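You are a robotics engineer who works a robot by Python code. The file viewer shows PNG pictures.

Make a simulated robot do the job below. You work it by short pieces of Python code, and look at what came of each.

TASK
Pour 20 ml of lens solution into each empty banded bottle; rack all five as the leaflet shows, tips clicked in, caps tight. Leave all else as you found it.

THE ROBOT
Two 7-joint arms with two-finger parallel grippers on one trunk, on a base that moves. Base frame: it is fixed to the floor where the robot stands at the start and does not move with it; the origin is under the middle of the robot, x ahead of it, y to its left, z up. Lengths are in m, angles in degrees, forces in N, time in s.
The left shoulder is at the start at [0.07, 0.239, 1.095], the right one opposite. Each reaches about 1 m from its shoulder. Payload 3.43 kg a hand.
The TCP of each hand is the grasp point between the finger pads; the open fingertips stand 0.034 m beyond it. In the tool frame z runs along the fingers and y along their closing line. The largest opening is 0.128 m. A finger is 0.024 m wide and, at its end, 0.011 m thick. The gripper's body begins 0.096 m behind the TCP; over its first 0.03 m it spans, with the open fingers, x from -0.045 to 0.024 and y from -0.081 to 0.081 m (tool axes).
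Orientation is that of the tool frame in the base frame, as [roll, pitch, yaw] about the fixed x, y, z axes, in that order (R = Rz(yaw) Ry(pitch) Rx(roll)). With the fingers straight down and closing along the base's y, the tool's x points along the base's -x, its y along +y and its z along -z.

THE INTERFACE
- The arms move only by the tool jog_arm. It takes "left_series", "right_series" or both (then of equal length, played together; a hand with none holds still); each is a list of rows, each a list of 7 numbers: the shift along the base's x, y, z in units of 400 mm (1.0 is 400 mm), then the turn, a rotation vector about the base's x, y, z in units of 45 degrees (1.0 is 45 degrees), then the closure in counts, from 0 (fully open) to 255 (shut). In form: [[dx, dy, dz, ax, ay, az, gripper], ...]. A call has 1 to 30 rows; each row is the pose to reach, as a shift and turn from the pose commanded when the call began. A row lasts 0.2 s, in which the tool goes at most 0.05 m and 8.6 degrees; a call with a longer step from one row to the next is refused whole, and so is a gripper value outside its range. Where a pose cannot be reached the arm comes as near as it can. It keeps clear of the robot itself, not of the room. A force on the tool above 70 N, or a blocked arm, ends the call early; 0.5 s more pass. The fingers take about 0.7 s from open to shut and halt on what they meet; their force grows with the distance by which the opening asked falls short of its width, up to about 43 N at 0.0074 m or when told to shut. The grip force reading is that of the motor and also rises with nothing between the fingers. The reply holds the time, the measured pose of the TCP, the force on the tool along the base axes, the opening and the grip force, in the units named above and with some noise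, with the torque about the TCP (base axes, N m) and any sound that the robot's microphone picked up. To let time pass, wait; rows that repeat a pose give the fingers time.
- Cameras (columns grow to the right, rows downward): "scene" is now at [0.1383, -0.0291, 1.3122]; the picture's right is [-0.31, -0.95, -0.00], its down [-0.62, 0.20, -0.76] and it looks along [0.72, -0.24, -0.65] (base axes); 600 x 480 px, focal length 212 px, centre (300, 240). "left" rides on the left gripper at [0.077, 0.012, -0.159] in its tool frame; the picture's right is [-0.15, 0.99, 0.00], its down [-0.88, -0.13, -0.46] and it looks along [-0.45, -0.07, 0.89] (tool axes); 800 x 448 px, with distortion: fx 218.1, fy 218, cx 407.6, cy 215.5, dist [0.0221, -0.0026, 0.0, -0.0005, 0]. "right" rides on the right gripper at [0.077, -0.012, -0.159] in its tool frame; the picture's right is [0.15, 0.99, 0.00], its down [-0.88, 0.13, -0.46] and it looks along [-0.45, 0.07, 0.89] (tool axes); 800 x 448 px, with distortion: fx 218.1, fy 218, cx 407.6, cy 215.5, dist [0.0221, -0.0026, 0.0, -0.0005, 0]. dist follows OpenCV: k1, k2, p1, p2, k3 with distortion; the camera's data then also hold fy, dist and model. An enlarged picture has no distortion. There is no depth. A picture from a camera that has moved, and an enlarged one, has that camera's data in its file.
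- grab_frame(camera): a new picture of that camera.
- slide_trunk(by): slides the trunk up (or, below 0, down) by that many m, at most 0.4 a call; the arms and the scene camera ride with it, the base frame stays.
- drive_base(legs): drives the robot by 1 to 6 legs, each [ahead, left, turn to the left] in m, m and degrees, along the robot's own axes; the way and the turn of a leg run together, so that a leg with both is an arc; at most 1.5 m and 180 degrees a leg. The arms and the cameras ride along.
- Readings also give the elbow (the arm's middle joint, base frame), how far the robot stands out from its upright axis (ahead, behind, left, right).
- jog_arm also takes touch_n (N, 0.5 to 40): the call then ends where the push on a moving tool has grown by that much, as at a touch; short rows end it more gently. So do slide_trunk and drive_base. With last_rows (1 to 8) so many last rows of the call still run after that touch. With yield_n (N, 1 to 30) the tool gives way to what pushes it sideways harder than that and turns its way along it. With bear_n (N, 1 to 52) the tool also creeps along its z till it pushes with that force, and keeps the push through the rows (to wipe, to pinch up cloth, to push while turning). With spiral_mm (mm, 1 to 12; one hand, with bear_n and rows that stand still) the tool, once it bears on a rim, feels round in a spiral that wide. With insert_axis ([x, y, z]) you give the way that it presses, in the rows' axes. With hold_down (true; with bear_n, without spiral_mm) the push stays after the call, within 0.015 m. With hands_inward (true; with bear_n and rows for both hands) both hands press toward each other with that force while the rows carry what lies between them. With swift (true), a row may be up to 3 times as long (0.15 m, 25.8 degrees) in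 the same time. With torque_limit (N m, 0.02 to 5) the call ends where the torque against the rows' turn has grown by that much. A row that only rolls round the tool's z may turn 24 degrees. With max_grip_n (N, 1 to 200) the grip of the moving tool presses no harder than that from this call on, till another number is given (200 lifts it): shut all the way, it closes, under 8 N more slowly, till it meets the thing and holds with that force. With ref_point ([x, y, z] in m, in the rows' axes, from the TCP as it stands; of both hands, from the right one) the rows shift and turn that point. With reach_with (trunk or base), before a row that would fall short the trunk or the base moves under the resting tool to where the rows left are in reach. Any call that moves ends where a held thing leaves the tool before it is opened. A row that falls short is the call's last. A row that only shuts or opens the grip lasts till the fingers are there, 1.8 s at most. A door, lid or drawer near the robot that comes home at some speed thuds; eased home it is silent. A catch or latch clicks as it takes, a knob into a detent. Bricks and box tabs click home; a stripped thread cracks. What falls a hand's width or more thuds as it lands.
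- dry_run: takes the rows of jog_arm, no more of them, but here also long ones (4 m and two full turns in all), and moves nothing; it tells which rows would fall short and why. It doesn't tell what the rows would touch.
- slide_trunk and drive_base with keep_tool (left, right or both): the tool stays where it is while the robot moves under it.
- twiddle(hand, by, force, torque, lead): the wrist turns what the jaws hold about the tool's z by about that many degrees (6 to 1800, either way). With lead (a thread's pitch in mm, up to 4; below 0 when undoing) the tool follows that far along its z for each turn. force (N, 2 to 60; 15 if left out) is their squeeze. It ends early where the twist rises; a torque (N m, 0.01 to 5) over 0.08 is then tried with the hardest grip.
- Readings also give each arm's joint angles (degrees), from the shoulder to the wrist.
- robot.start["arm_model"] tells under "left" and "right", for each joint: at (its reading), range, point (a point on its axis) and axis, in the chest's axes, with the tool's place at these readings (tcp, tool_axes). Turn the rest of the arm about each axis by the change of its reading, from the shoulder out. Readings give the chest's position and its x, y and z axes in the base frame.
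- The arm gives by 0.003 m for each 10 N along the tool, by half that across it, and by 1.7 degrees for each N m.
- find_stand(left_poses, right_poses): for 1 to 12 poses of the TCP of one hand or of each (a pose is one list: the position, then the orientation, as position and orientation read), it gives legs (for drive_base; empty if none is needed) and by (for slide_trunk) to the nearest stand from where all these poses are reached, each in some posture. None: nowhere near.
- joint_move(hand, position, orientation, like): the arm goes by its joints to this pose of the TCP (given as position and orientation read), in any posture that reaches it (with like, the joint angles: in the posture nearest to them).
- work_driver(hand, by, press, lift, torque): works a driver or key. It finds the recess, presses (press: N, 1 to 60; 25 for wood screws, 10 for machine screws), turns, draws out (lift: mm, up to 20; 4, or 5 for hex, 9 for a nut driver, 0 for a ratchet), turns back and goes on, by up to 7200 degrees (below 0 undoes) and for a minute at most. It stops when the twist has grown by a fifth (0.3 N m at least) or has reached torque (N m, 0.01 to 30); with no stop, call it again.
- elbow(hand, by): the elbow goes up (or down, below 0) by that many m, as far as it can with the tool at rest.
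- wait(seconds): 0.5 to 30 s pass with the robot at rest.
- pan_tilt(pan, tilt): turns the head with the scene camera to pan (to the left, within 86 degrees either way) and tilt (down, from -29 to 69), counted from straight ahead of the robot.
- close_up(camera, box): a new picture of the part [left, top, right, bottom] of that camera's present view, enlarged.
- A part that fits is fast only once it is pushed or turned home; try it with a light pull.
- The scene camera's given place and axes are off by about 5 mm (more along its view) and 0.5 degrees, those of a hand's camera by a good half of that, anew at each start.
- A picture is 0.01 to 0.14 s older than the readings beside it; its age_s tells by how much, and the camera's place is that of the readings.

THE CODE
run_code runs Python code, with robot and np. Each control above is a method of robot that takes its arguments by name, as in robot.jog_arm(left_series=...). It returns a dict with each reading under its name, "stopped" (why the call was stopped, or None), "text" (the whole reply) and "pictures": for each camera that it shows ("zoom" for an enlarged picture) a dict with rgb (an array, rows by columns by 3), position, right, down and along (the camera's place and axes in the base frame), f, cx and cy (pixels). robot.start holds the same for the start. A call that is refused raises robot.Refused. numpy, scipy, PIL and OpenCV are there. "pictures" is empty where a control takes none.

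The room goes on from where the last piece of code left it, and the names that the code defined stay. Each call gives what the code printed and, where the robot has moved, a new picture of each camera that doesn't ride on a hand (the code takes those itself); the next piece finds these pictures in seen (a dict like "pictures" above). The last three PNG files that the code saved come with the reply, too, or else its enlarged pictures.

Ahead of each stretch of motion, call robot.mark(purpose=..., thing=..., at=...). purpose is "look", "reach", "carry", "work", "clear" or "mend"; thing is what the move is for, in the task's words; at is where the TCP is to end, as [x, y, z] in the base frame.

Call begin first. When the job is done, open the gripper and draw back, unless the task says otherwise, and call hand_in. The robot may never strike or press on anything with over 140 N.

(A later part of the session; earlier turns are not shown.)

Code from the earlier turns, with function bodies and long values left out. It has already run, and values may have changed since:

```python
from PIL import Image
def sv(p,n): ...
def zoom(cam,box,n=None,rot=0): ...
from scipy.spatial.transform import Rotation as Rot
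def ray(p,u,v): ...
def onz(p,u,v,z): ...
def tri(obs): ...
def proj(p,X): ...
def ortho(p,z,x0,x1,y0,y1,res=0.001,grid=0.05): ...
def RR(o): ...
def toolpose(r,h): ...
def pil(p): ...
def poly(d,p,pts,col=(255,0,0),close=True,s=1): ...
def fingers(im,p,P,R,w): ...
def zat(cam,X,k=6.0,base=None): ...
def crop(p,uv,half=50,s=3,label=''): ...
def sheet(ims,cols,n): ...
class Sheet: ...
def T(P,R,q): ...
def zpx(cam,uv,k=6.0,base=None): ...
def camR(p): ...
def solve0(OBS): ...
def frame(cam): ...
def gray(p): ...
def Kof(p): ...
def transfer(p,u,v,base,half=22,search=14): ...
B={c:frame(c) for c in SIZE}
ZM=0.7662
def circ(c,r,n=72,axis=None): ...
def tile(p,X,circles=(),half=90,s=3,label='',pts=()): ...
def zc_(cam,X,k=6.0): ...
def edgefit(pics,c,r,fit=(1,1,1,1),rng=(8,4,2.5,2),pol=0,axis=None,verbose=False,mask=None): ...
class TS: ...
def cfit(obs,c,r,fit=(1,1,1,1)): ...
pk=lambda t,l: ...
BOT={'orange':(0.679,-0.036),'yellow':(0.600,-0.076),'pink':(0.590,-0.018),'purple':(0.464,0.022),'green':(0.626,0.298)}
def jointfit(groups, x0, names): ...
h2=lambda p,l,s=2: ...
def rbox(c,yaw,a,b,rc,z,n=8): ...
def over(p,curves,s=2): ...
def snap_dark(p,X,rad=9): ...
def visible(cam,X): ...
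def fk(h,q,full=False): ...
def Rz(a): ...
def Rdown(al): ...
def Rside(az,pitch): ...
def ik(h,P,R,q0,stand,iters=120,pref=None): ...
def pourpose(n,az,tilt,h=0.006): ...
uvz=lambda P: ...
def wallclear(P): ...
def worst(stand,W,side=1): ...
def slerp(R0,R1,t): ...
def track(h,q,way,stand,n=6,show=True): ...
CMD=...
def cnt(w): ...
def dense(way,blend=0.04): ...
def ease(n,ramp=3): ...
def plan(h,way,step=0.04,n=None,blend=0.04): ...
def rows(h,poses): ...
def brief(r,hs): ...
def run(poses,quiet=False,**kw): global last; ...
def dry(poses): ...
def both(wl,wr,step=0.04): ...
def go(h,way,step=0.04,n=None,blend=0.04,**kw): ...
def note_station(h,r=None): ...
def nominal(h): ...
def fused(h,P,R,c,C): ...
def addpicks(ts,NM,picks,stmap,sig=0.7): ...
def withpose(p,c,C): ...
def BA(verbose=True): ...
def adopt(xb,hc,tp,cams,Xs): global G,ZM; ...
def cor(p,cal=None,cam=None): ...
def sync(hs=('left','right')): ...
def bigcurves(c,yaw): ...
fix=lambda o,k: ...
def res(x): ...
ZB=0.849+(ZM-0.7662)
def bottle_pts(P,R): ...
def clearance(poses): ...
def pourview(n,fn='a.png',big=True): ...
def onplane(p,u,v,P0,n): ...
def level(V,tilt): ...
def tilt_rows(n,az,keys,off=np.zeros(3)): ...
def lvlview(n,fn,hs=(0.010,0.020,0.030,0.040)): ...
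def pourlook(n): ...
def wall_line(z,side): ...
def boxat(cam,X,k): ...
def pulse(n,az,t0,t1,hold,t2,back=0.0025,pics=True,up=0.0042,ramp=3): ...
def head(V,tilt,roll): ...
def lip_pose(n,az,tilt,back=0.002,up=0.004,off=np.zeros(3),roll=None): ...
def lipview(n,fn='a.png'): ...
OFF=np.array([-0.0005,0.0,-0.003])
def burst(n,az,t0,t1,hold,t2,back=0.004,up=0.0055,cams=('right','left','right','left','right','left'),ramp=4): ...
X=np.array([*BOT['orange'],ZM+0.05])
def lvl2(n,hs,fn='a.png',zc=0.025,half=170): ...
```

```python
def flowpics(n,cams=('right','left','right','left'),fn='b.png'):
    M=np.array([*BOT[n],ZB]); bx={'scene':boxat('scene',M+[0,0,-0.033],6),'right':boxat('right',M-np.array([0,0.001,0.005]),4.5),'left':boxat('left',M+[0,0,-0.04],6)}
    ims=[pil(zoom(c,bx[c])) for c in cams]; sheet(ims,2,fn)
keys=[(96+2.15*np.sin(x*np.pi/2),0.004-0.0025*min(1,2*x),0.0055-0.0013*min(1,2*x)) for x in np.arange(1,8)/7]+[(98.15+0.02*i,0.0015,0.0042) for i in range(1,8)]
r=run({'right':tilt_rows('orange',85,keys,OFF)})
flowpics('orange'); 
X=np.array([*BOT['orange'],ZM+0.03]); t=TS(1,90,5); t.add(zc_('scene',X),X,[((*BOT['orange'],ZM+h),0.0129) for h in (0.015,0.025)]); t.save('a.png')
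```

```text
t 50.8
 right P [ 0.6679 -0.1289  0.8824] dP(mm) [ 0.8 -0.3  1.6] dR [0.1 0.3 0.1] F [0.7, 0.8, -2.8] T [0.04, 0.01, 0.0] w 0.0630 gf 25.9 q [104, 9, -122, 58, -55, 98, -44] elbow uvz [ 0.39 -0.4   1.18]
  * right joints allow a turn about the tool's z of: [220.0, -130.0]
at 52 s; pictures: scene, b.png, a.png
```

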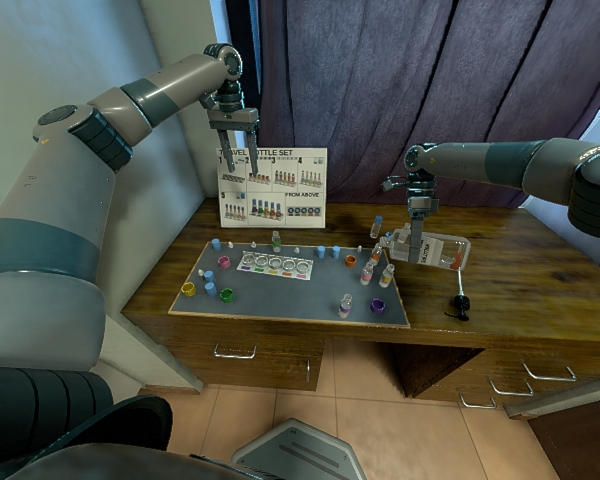

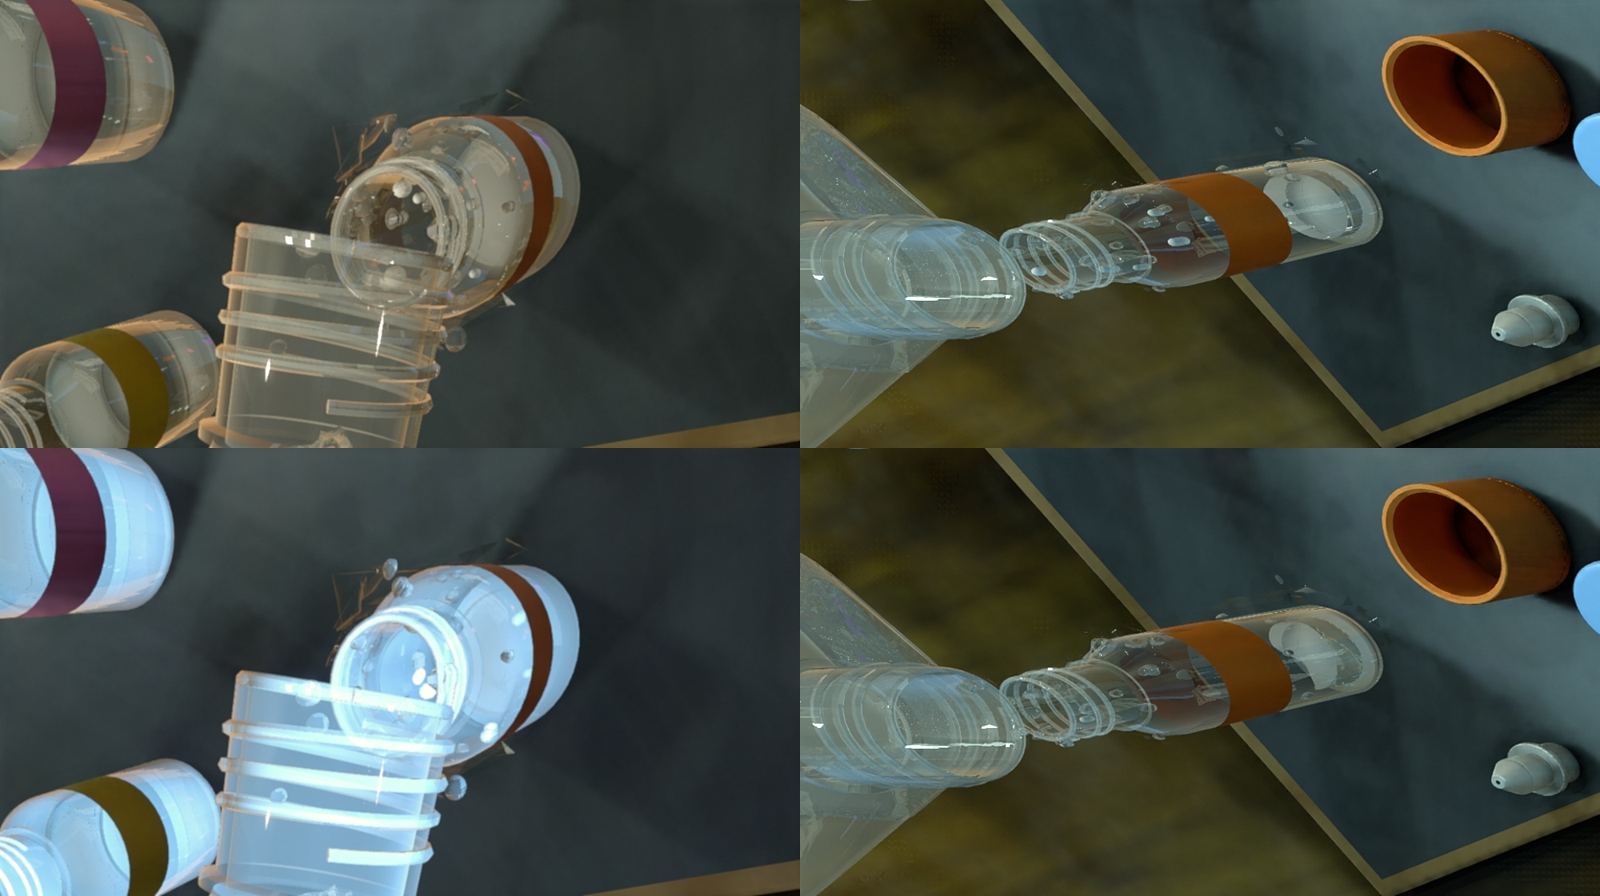

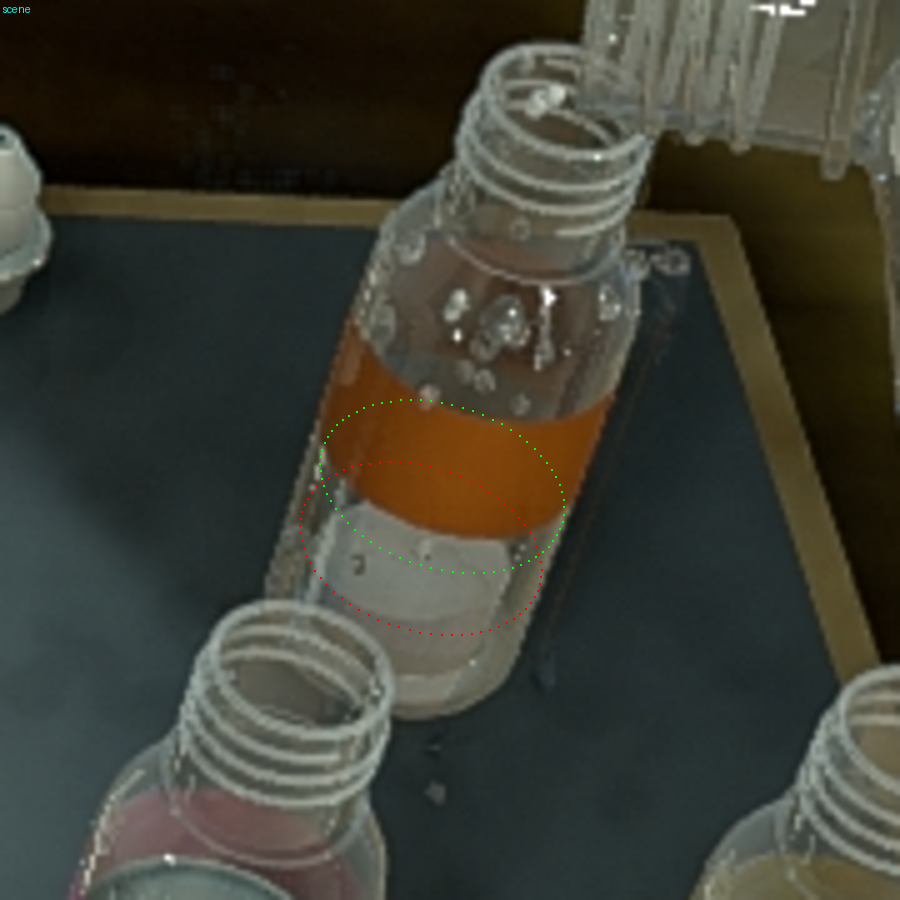

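```python
r=run({'right':tilt_rows('orange',85,[(98.3+0.02*i,0.0015,0.0042) for i in range(1,6)],OFF)})
flowpics('orange',('right','left')*3)
X=np.array([*BOT['orange'],ZM+0.03]); t=TS(1,90,5); t.add(zc_('scene',X),X,[((*BOT['orange'],ZM+h),0.0129) for h in (0.015,0.025)]); t.save('a.png')
```

```text
t 55.6
 right P [ 0.6695 -0.1275  0.8818] dP(mm) [2.4 1.  0.8] dR [-0.4  0.1  0.2] F [-0.1, -0.3, -1.9] T [0.02, 0.0, 0.01] w 0.0630 gf 25.5 q [103, 8, -122, 57, -56, 99, -44] elbow uvz [ 0.39 -0.4   1.18]
  * right joints allow a turn about the tool's z of: [220.0, -130.0]
at 58 s; pictures: scene, b.png, a.png
```

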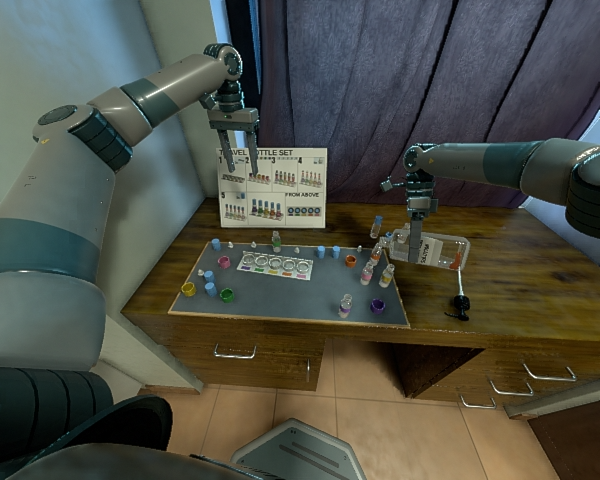

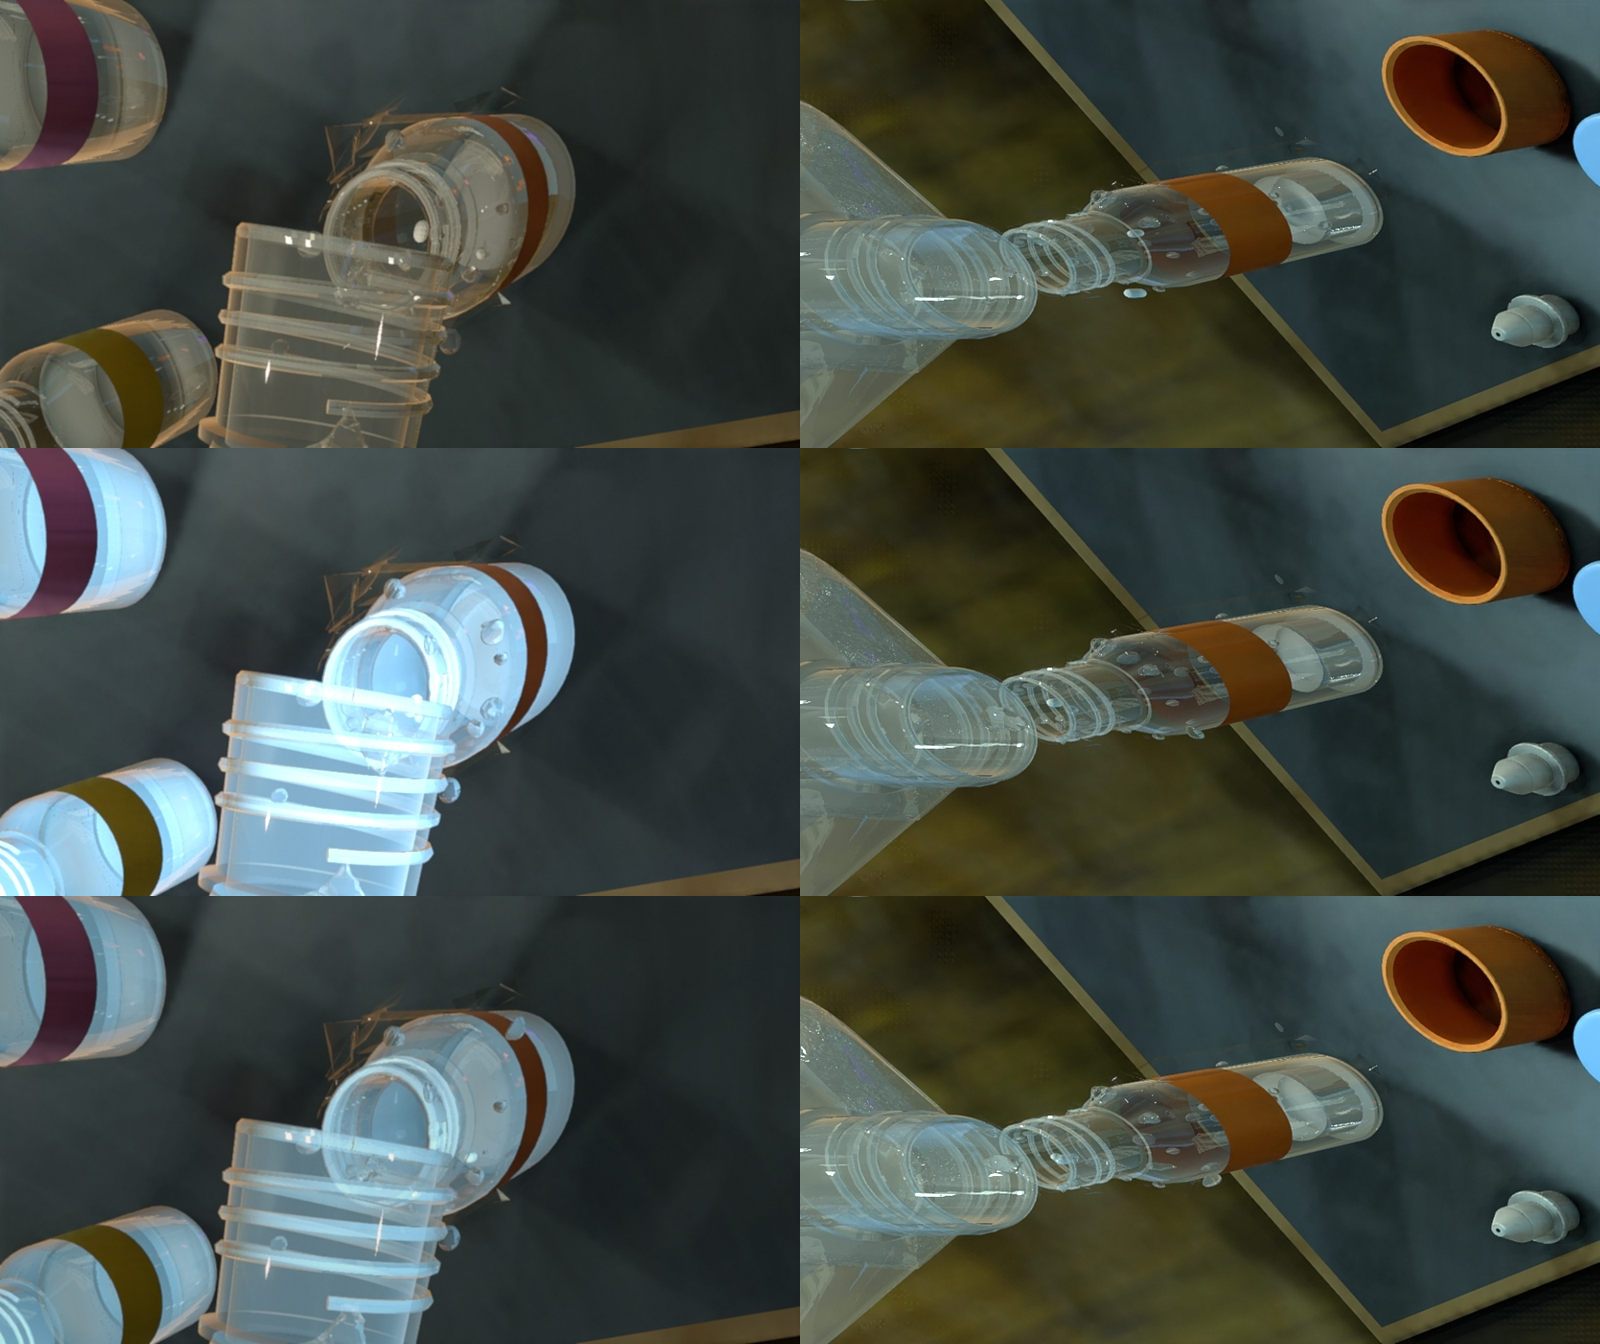

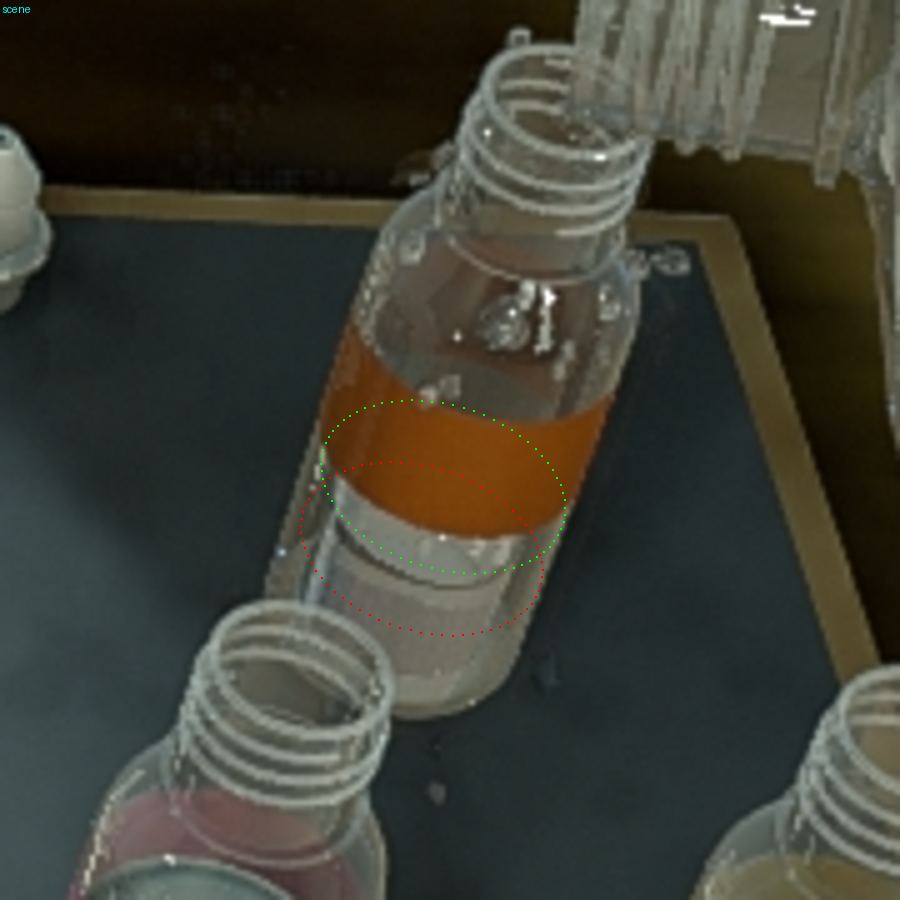

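```python
OFF=np.array([-0.0019,-0.0006,-0.003])
r=run({'right':tilt_rows('orange',85,[(98.4+0.04*i,0.0015,0.0042) for i in range(1,8)],OFF)})
flowpics('orange',('right','left'))
def lvl1(n,hs,fn='a.png'):
    X=np.array([*BOT[n],ZM+0.04]); t=TS(1,80,6); t.add(zc_('scene',X),X,[((*BOT[n],ZM+h),0.0129) for h in hs]); t.save(fn)
lvl1('orange',(0.030,0.040))
```

```text
t 61.7
 right P [ 0.6668 -0.1275  0.8831] dP(mm) [1.1 1.5 1.7] dR [-0.1  0.1  0.1] F [0.6, 0.5, -1.6] T [0.04, -0.02, 0.01] w 0.0630 gf 25.5 q [104, 9, -122, 58, -56, 98, -44] elbow uvz [ 0.39 -0.4   1.18]
  * right joints allow a turn about the tool's z of: [220.0, -130.0]
at 62 s; pictures: scene, b.png, a.png
```

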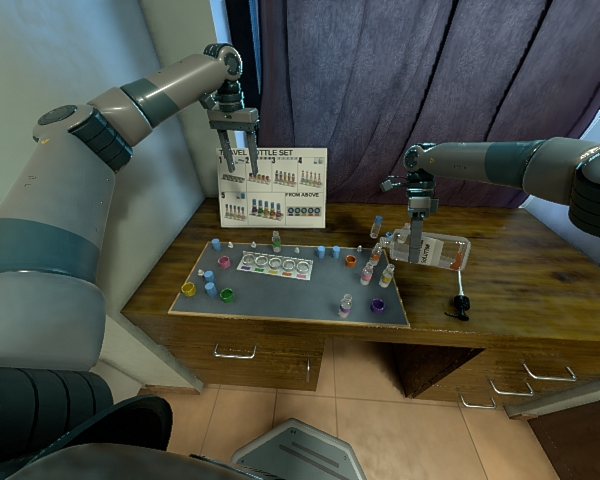

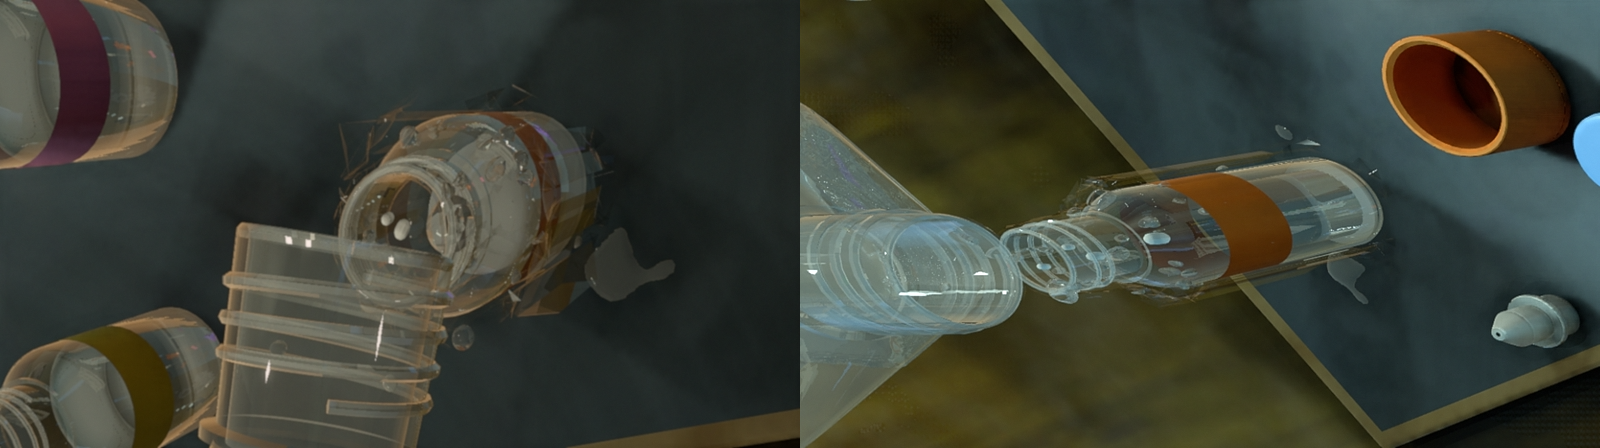

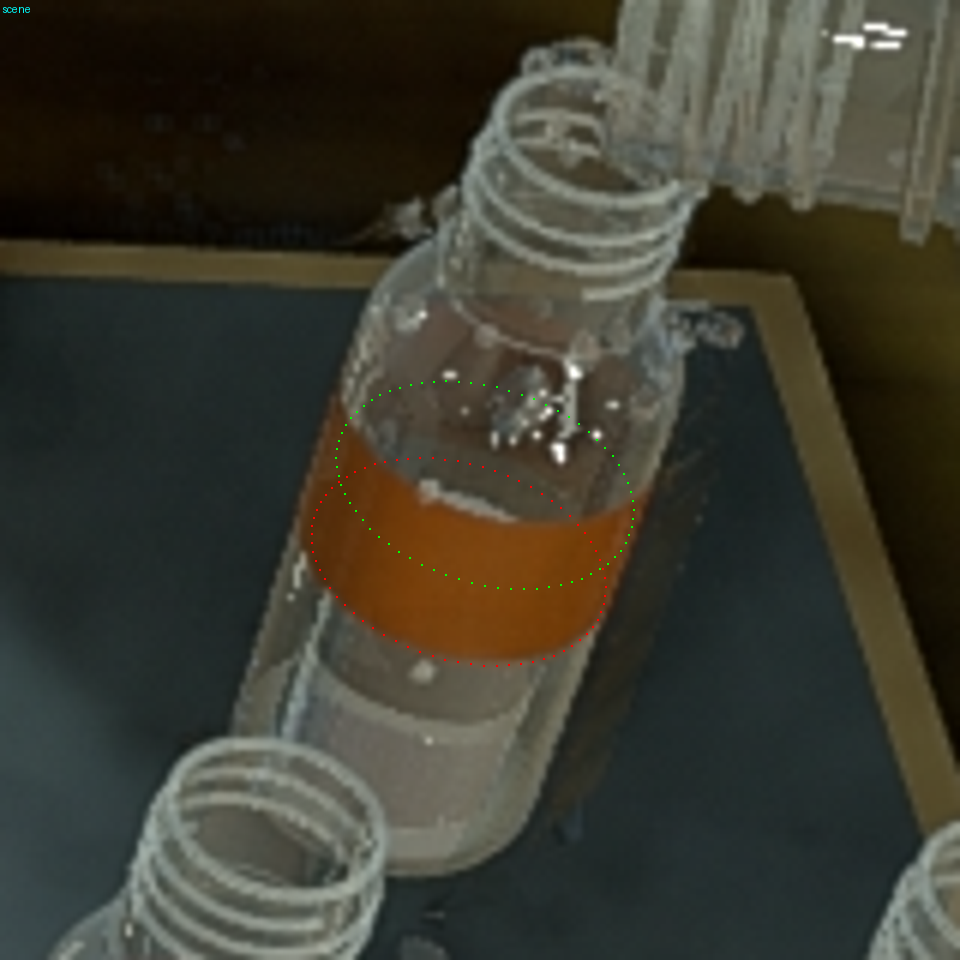

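```python
r=run({'right':tilt_rows('orange',85,[(t,0.0015,0.0047) for t in (98.0,97.3,96.9)],OFF)})
r=robot.wait(seconds=1.5); last=r; sync(['right'])
t,t2=lvl2('orange',(0.032,0.036,0.040),zc=0.042); 
pil(zc_('right',np.array([*BOT['orange'],ZM+0.04]),3.5)).resize((1600,896),Image.BICUBIC).save('b.png'); t=lipview('orange','c.png')
```

```text
t 63.4
 right P [ 0.6668 -0.1297  0.8796] dP(mm) [1.2 0.1 0.4] dR [-0.3  0.3  0.2] F [0.2, -0.2, -1.8] T [0.02, -0.01, -0.03] w 0.0630 gf 25.4 q [104, 9, -123, 59, -54, 97, -44] elbow uvz [ 0.39 -0.4   1.18]
  * right joints allow a turn about the tool's z of: [220.0, -130.0]
right TP [ 0.6666 -0.1293  0.8801] minus cmd mm [0.9 0.5 1. ] deg [-0.26  0.29  0.14]
lip - mouth centre (mm) [-1.3 -1.4  2.2]
at 65 s; pictures: scene, a.png, b.png, c.png
```

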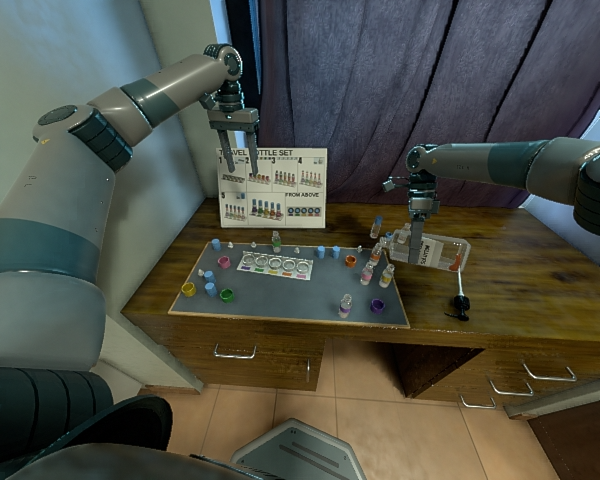

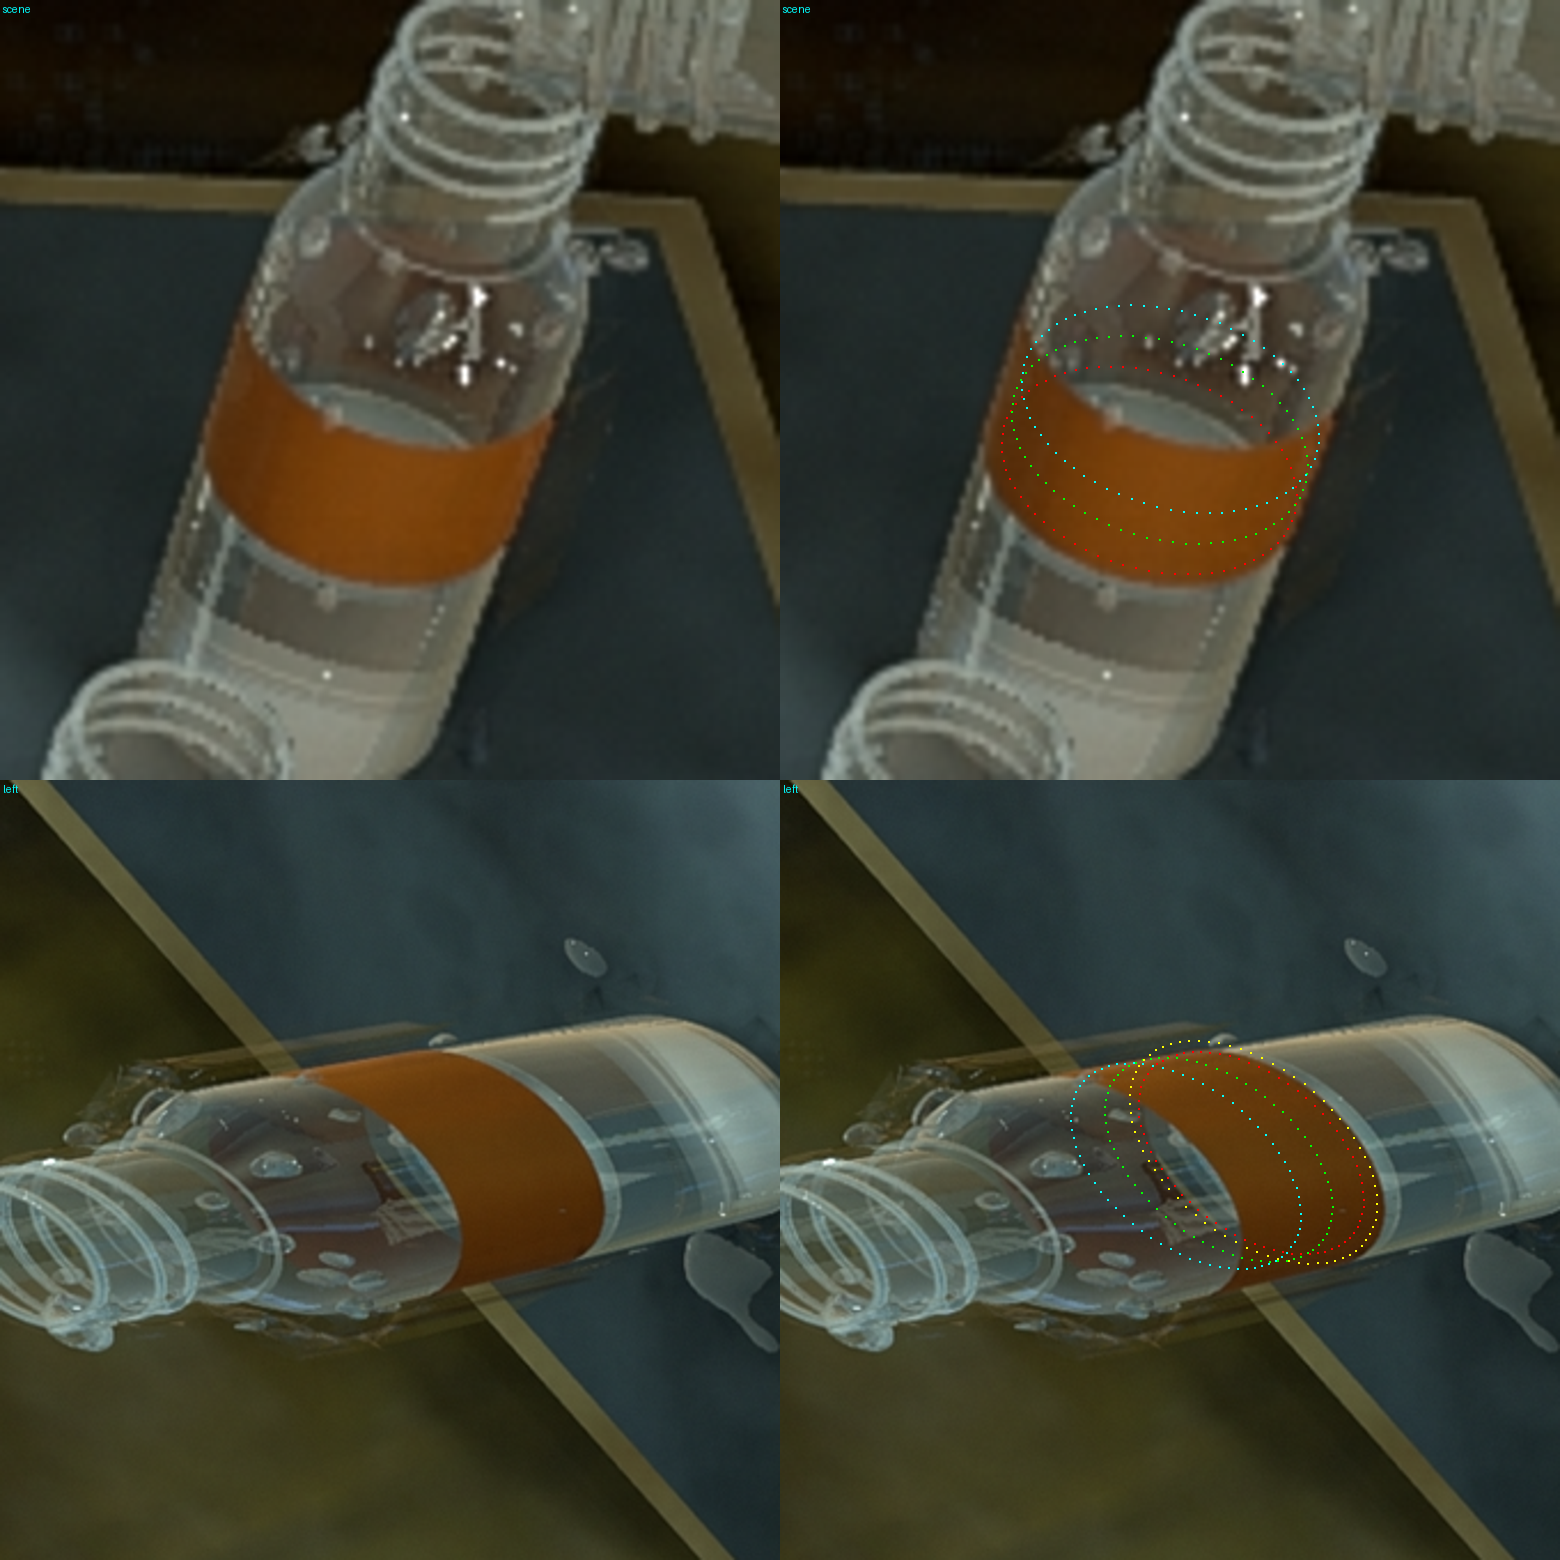

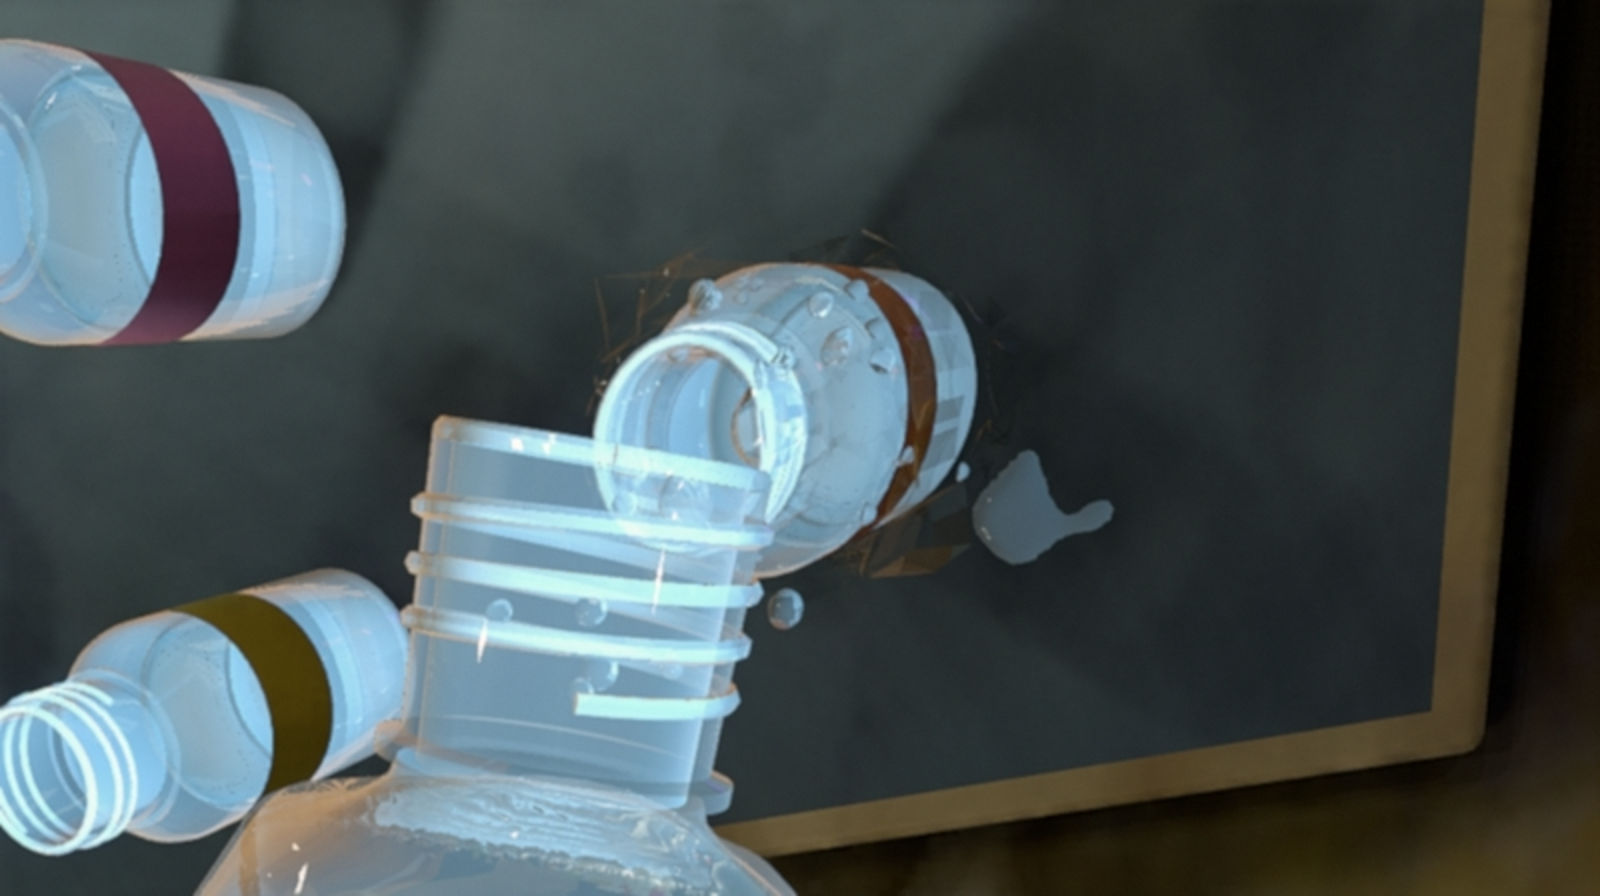

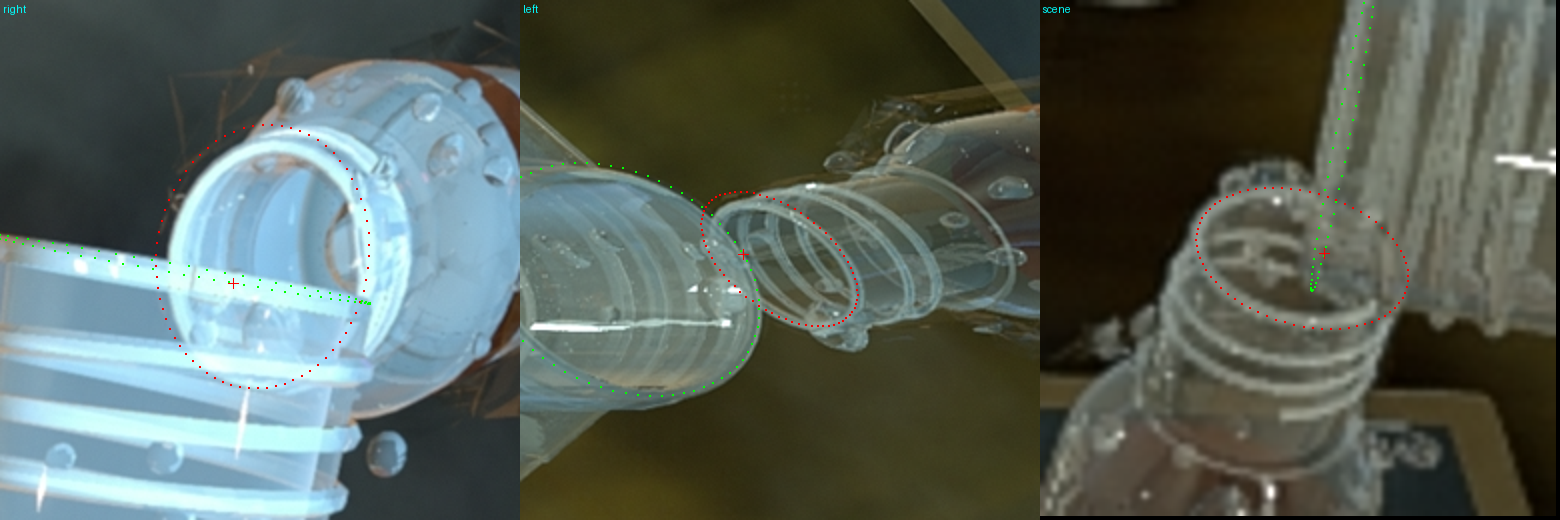

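```python
OFF=np.array([-0.0014,-0.0008,-0.003])
keys=[(96.9+2.1*np.sin(x*np.pi/2),0.0015,0.0042) for x in np.arange(1,7)/6]+[(99.0,0.0015,0.0042)]*9
r=run({'right':tilt_rows('orange',85,keys,OFF)}); 
flowpics('orange',('right','left'))
r=run({'right':tilt_rows('orange',85,[(99.0,0.0015,0.0042)]*7+[(t,0.0015,0.0047) for t in (98.4,97.7,97.3)],OFF)})
r=robot.wait(seconds=1.5); last=r; sync(['right'])
t,t2=lvl2('orange',(0.036,0.040),zc=0.042); 
```

```text
t 68.0
 right P [ 0.6674 -0.1295  0.884 ] dP(mm) [ 1.2 -0.5  2.1] dR [-0.   0.1  0.1] F [0.15, -0.03, -1.73] T [0.04, -0.02, 0.0] w 0.0630 gf 25.3 q [104, 8, -123, 58, -54, 98, -44] elbow uvz [ 0.4  -0.4   1.19]
  * right joints allow a turn about the tool's z of: [220.0, -130.0]
t 71.0
 right P [ 0.6666 -0.1292  0.8806] dP(mm) [0.5 0.7 0.8] dR [-0.5  0.4  0. ] F [-0.3, 0.4, -1.8] T [0.04, 0.0, 0.02] w 0.0630 gf 25.8 q [104, 9, -123, 59, -54, 97, -44] elbow uvz [ 0.39 -0.4   1.19]
  * right joints allow a turn about the tool's z of: [220.0, -130.0]
right TP [ 0.6651 -0.1289  0.8816] minus cmd mm [-1.   0.9  1.8] deg [-0.48  0.38  0.01]
at 72 s; pictures: scene, b.png, a.png
```

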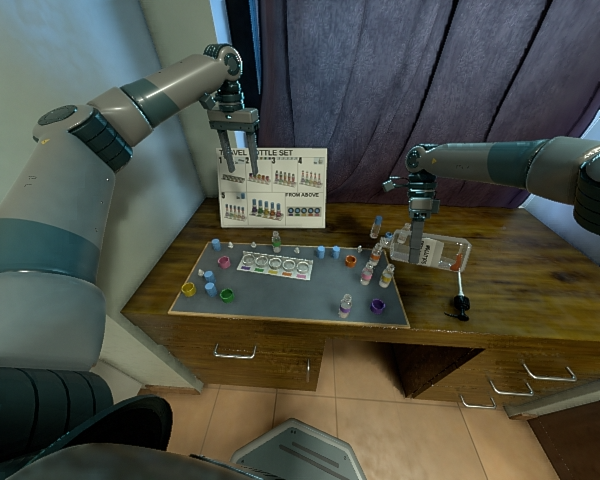

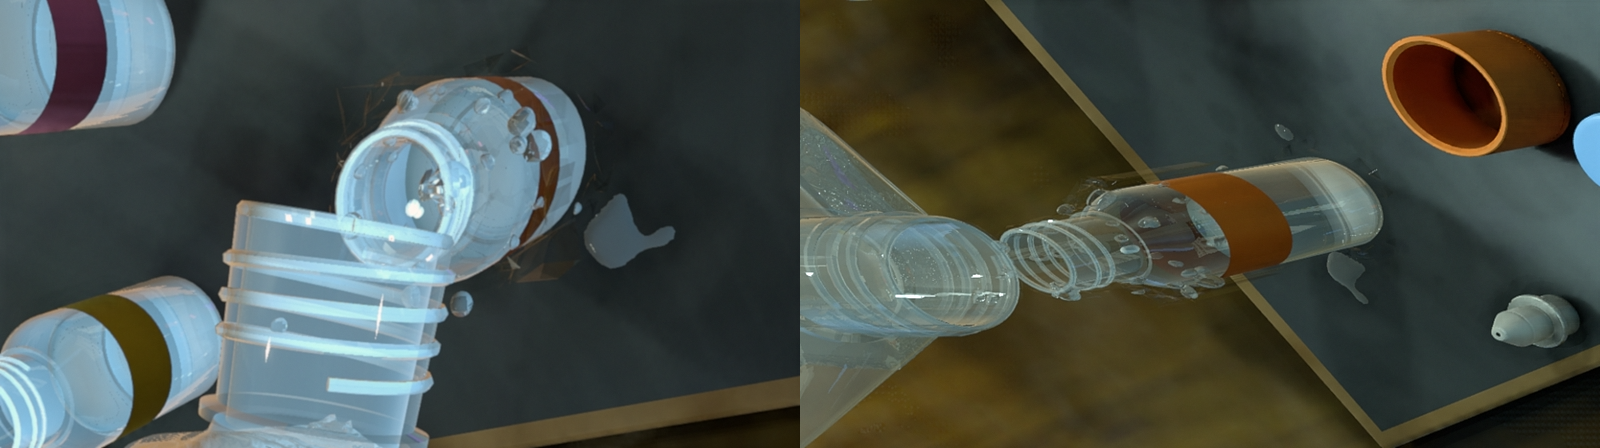

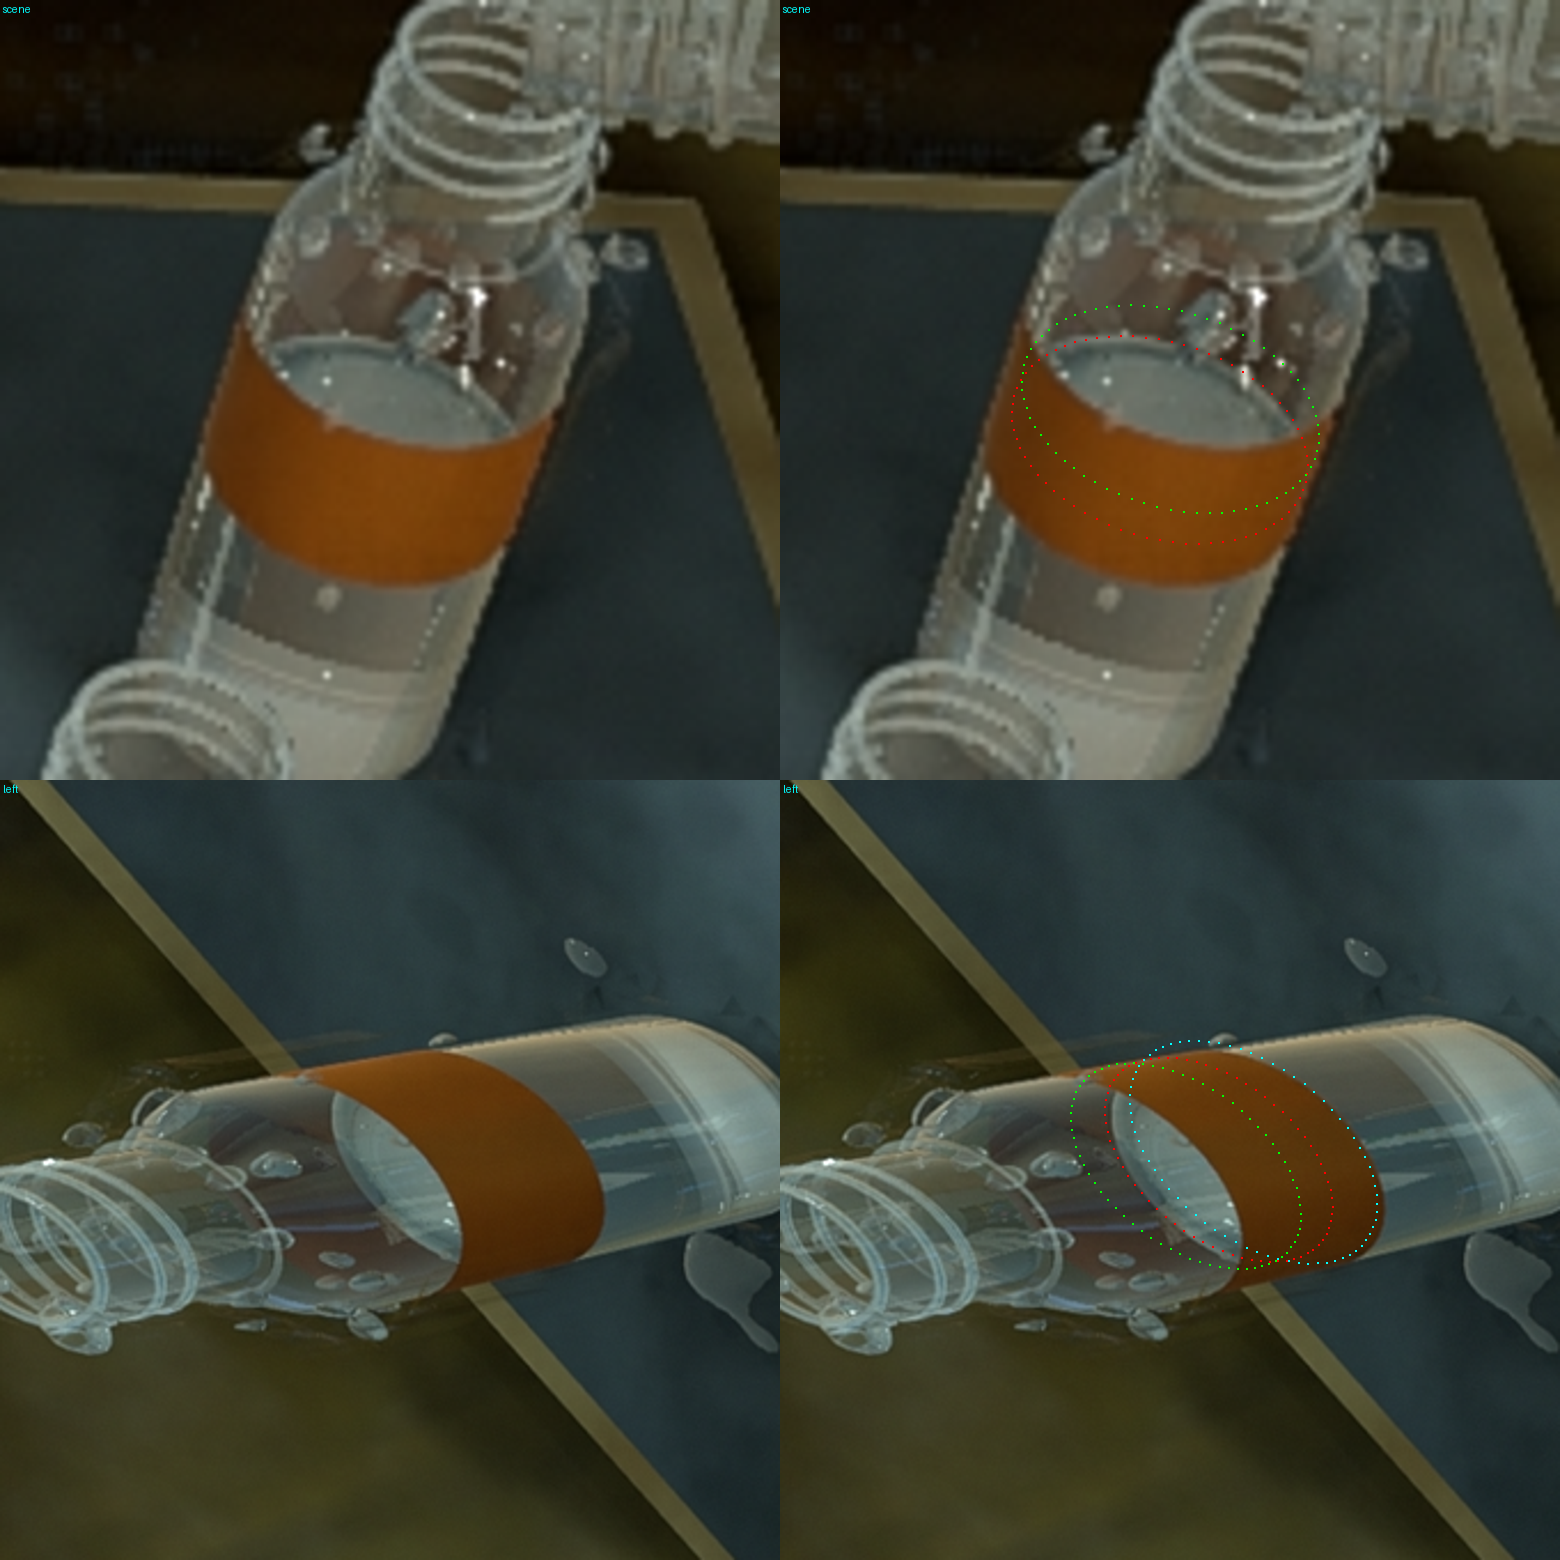

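```python
def cmp_levels(ns,fn='a.png'):
    B['scene']=frame('scene'); t=TS(len(ns),45,5.5)
    for n in ns:
        X=np.array([*BOT[n],ZM+0.04]); t.add(zc_('scene',X),X,[((*BOT[n],ZM+0.040),0.0129),((*BOT[n],ZM+0.0493),0.0142)],n)
    t.save(fn)
cmp_levels(['pink','yellow','orange'])
# bottle's outer radius from the left camera silhouette of the band
X=np.array([*BOT['green'],ZM+0.05]); t=TS(2,130,3); p=zc_('left',X,5); t.add(p,X,[((*BOT['green'],ZM+0.0493),0.0142),((*BOT['green'],ZB),0.0085)]); X=np.array([*BOT['green'],ZM+0.04]); t2=TS(1,87,4.5); t2.add(zc_('scene',X),X,[((*BOT['green'],ZM+0.0493),0.0142),((*BOT['green'],ZB),0.0085),((*BOT['green'],ZM+0.002),0.0129)])
sheet([t.t[0][3],t2.t[0][3]],2,'b.png')
```

```text
at 72 s; pictures: a.png, b.png
```

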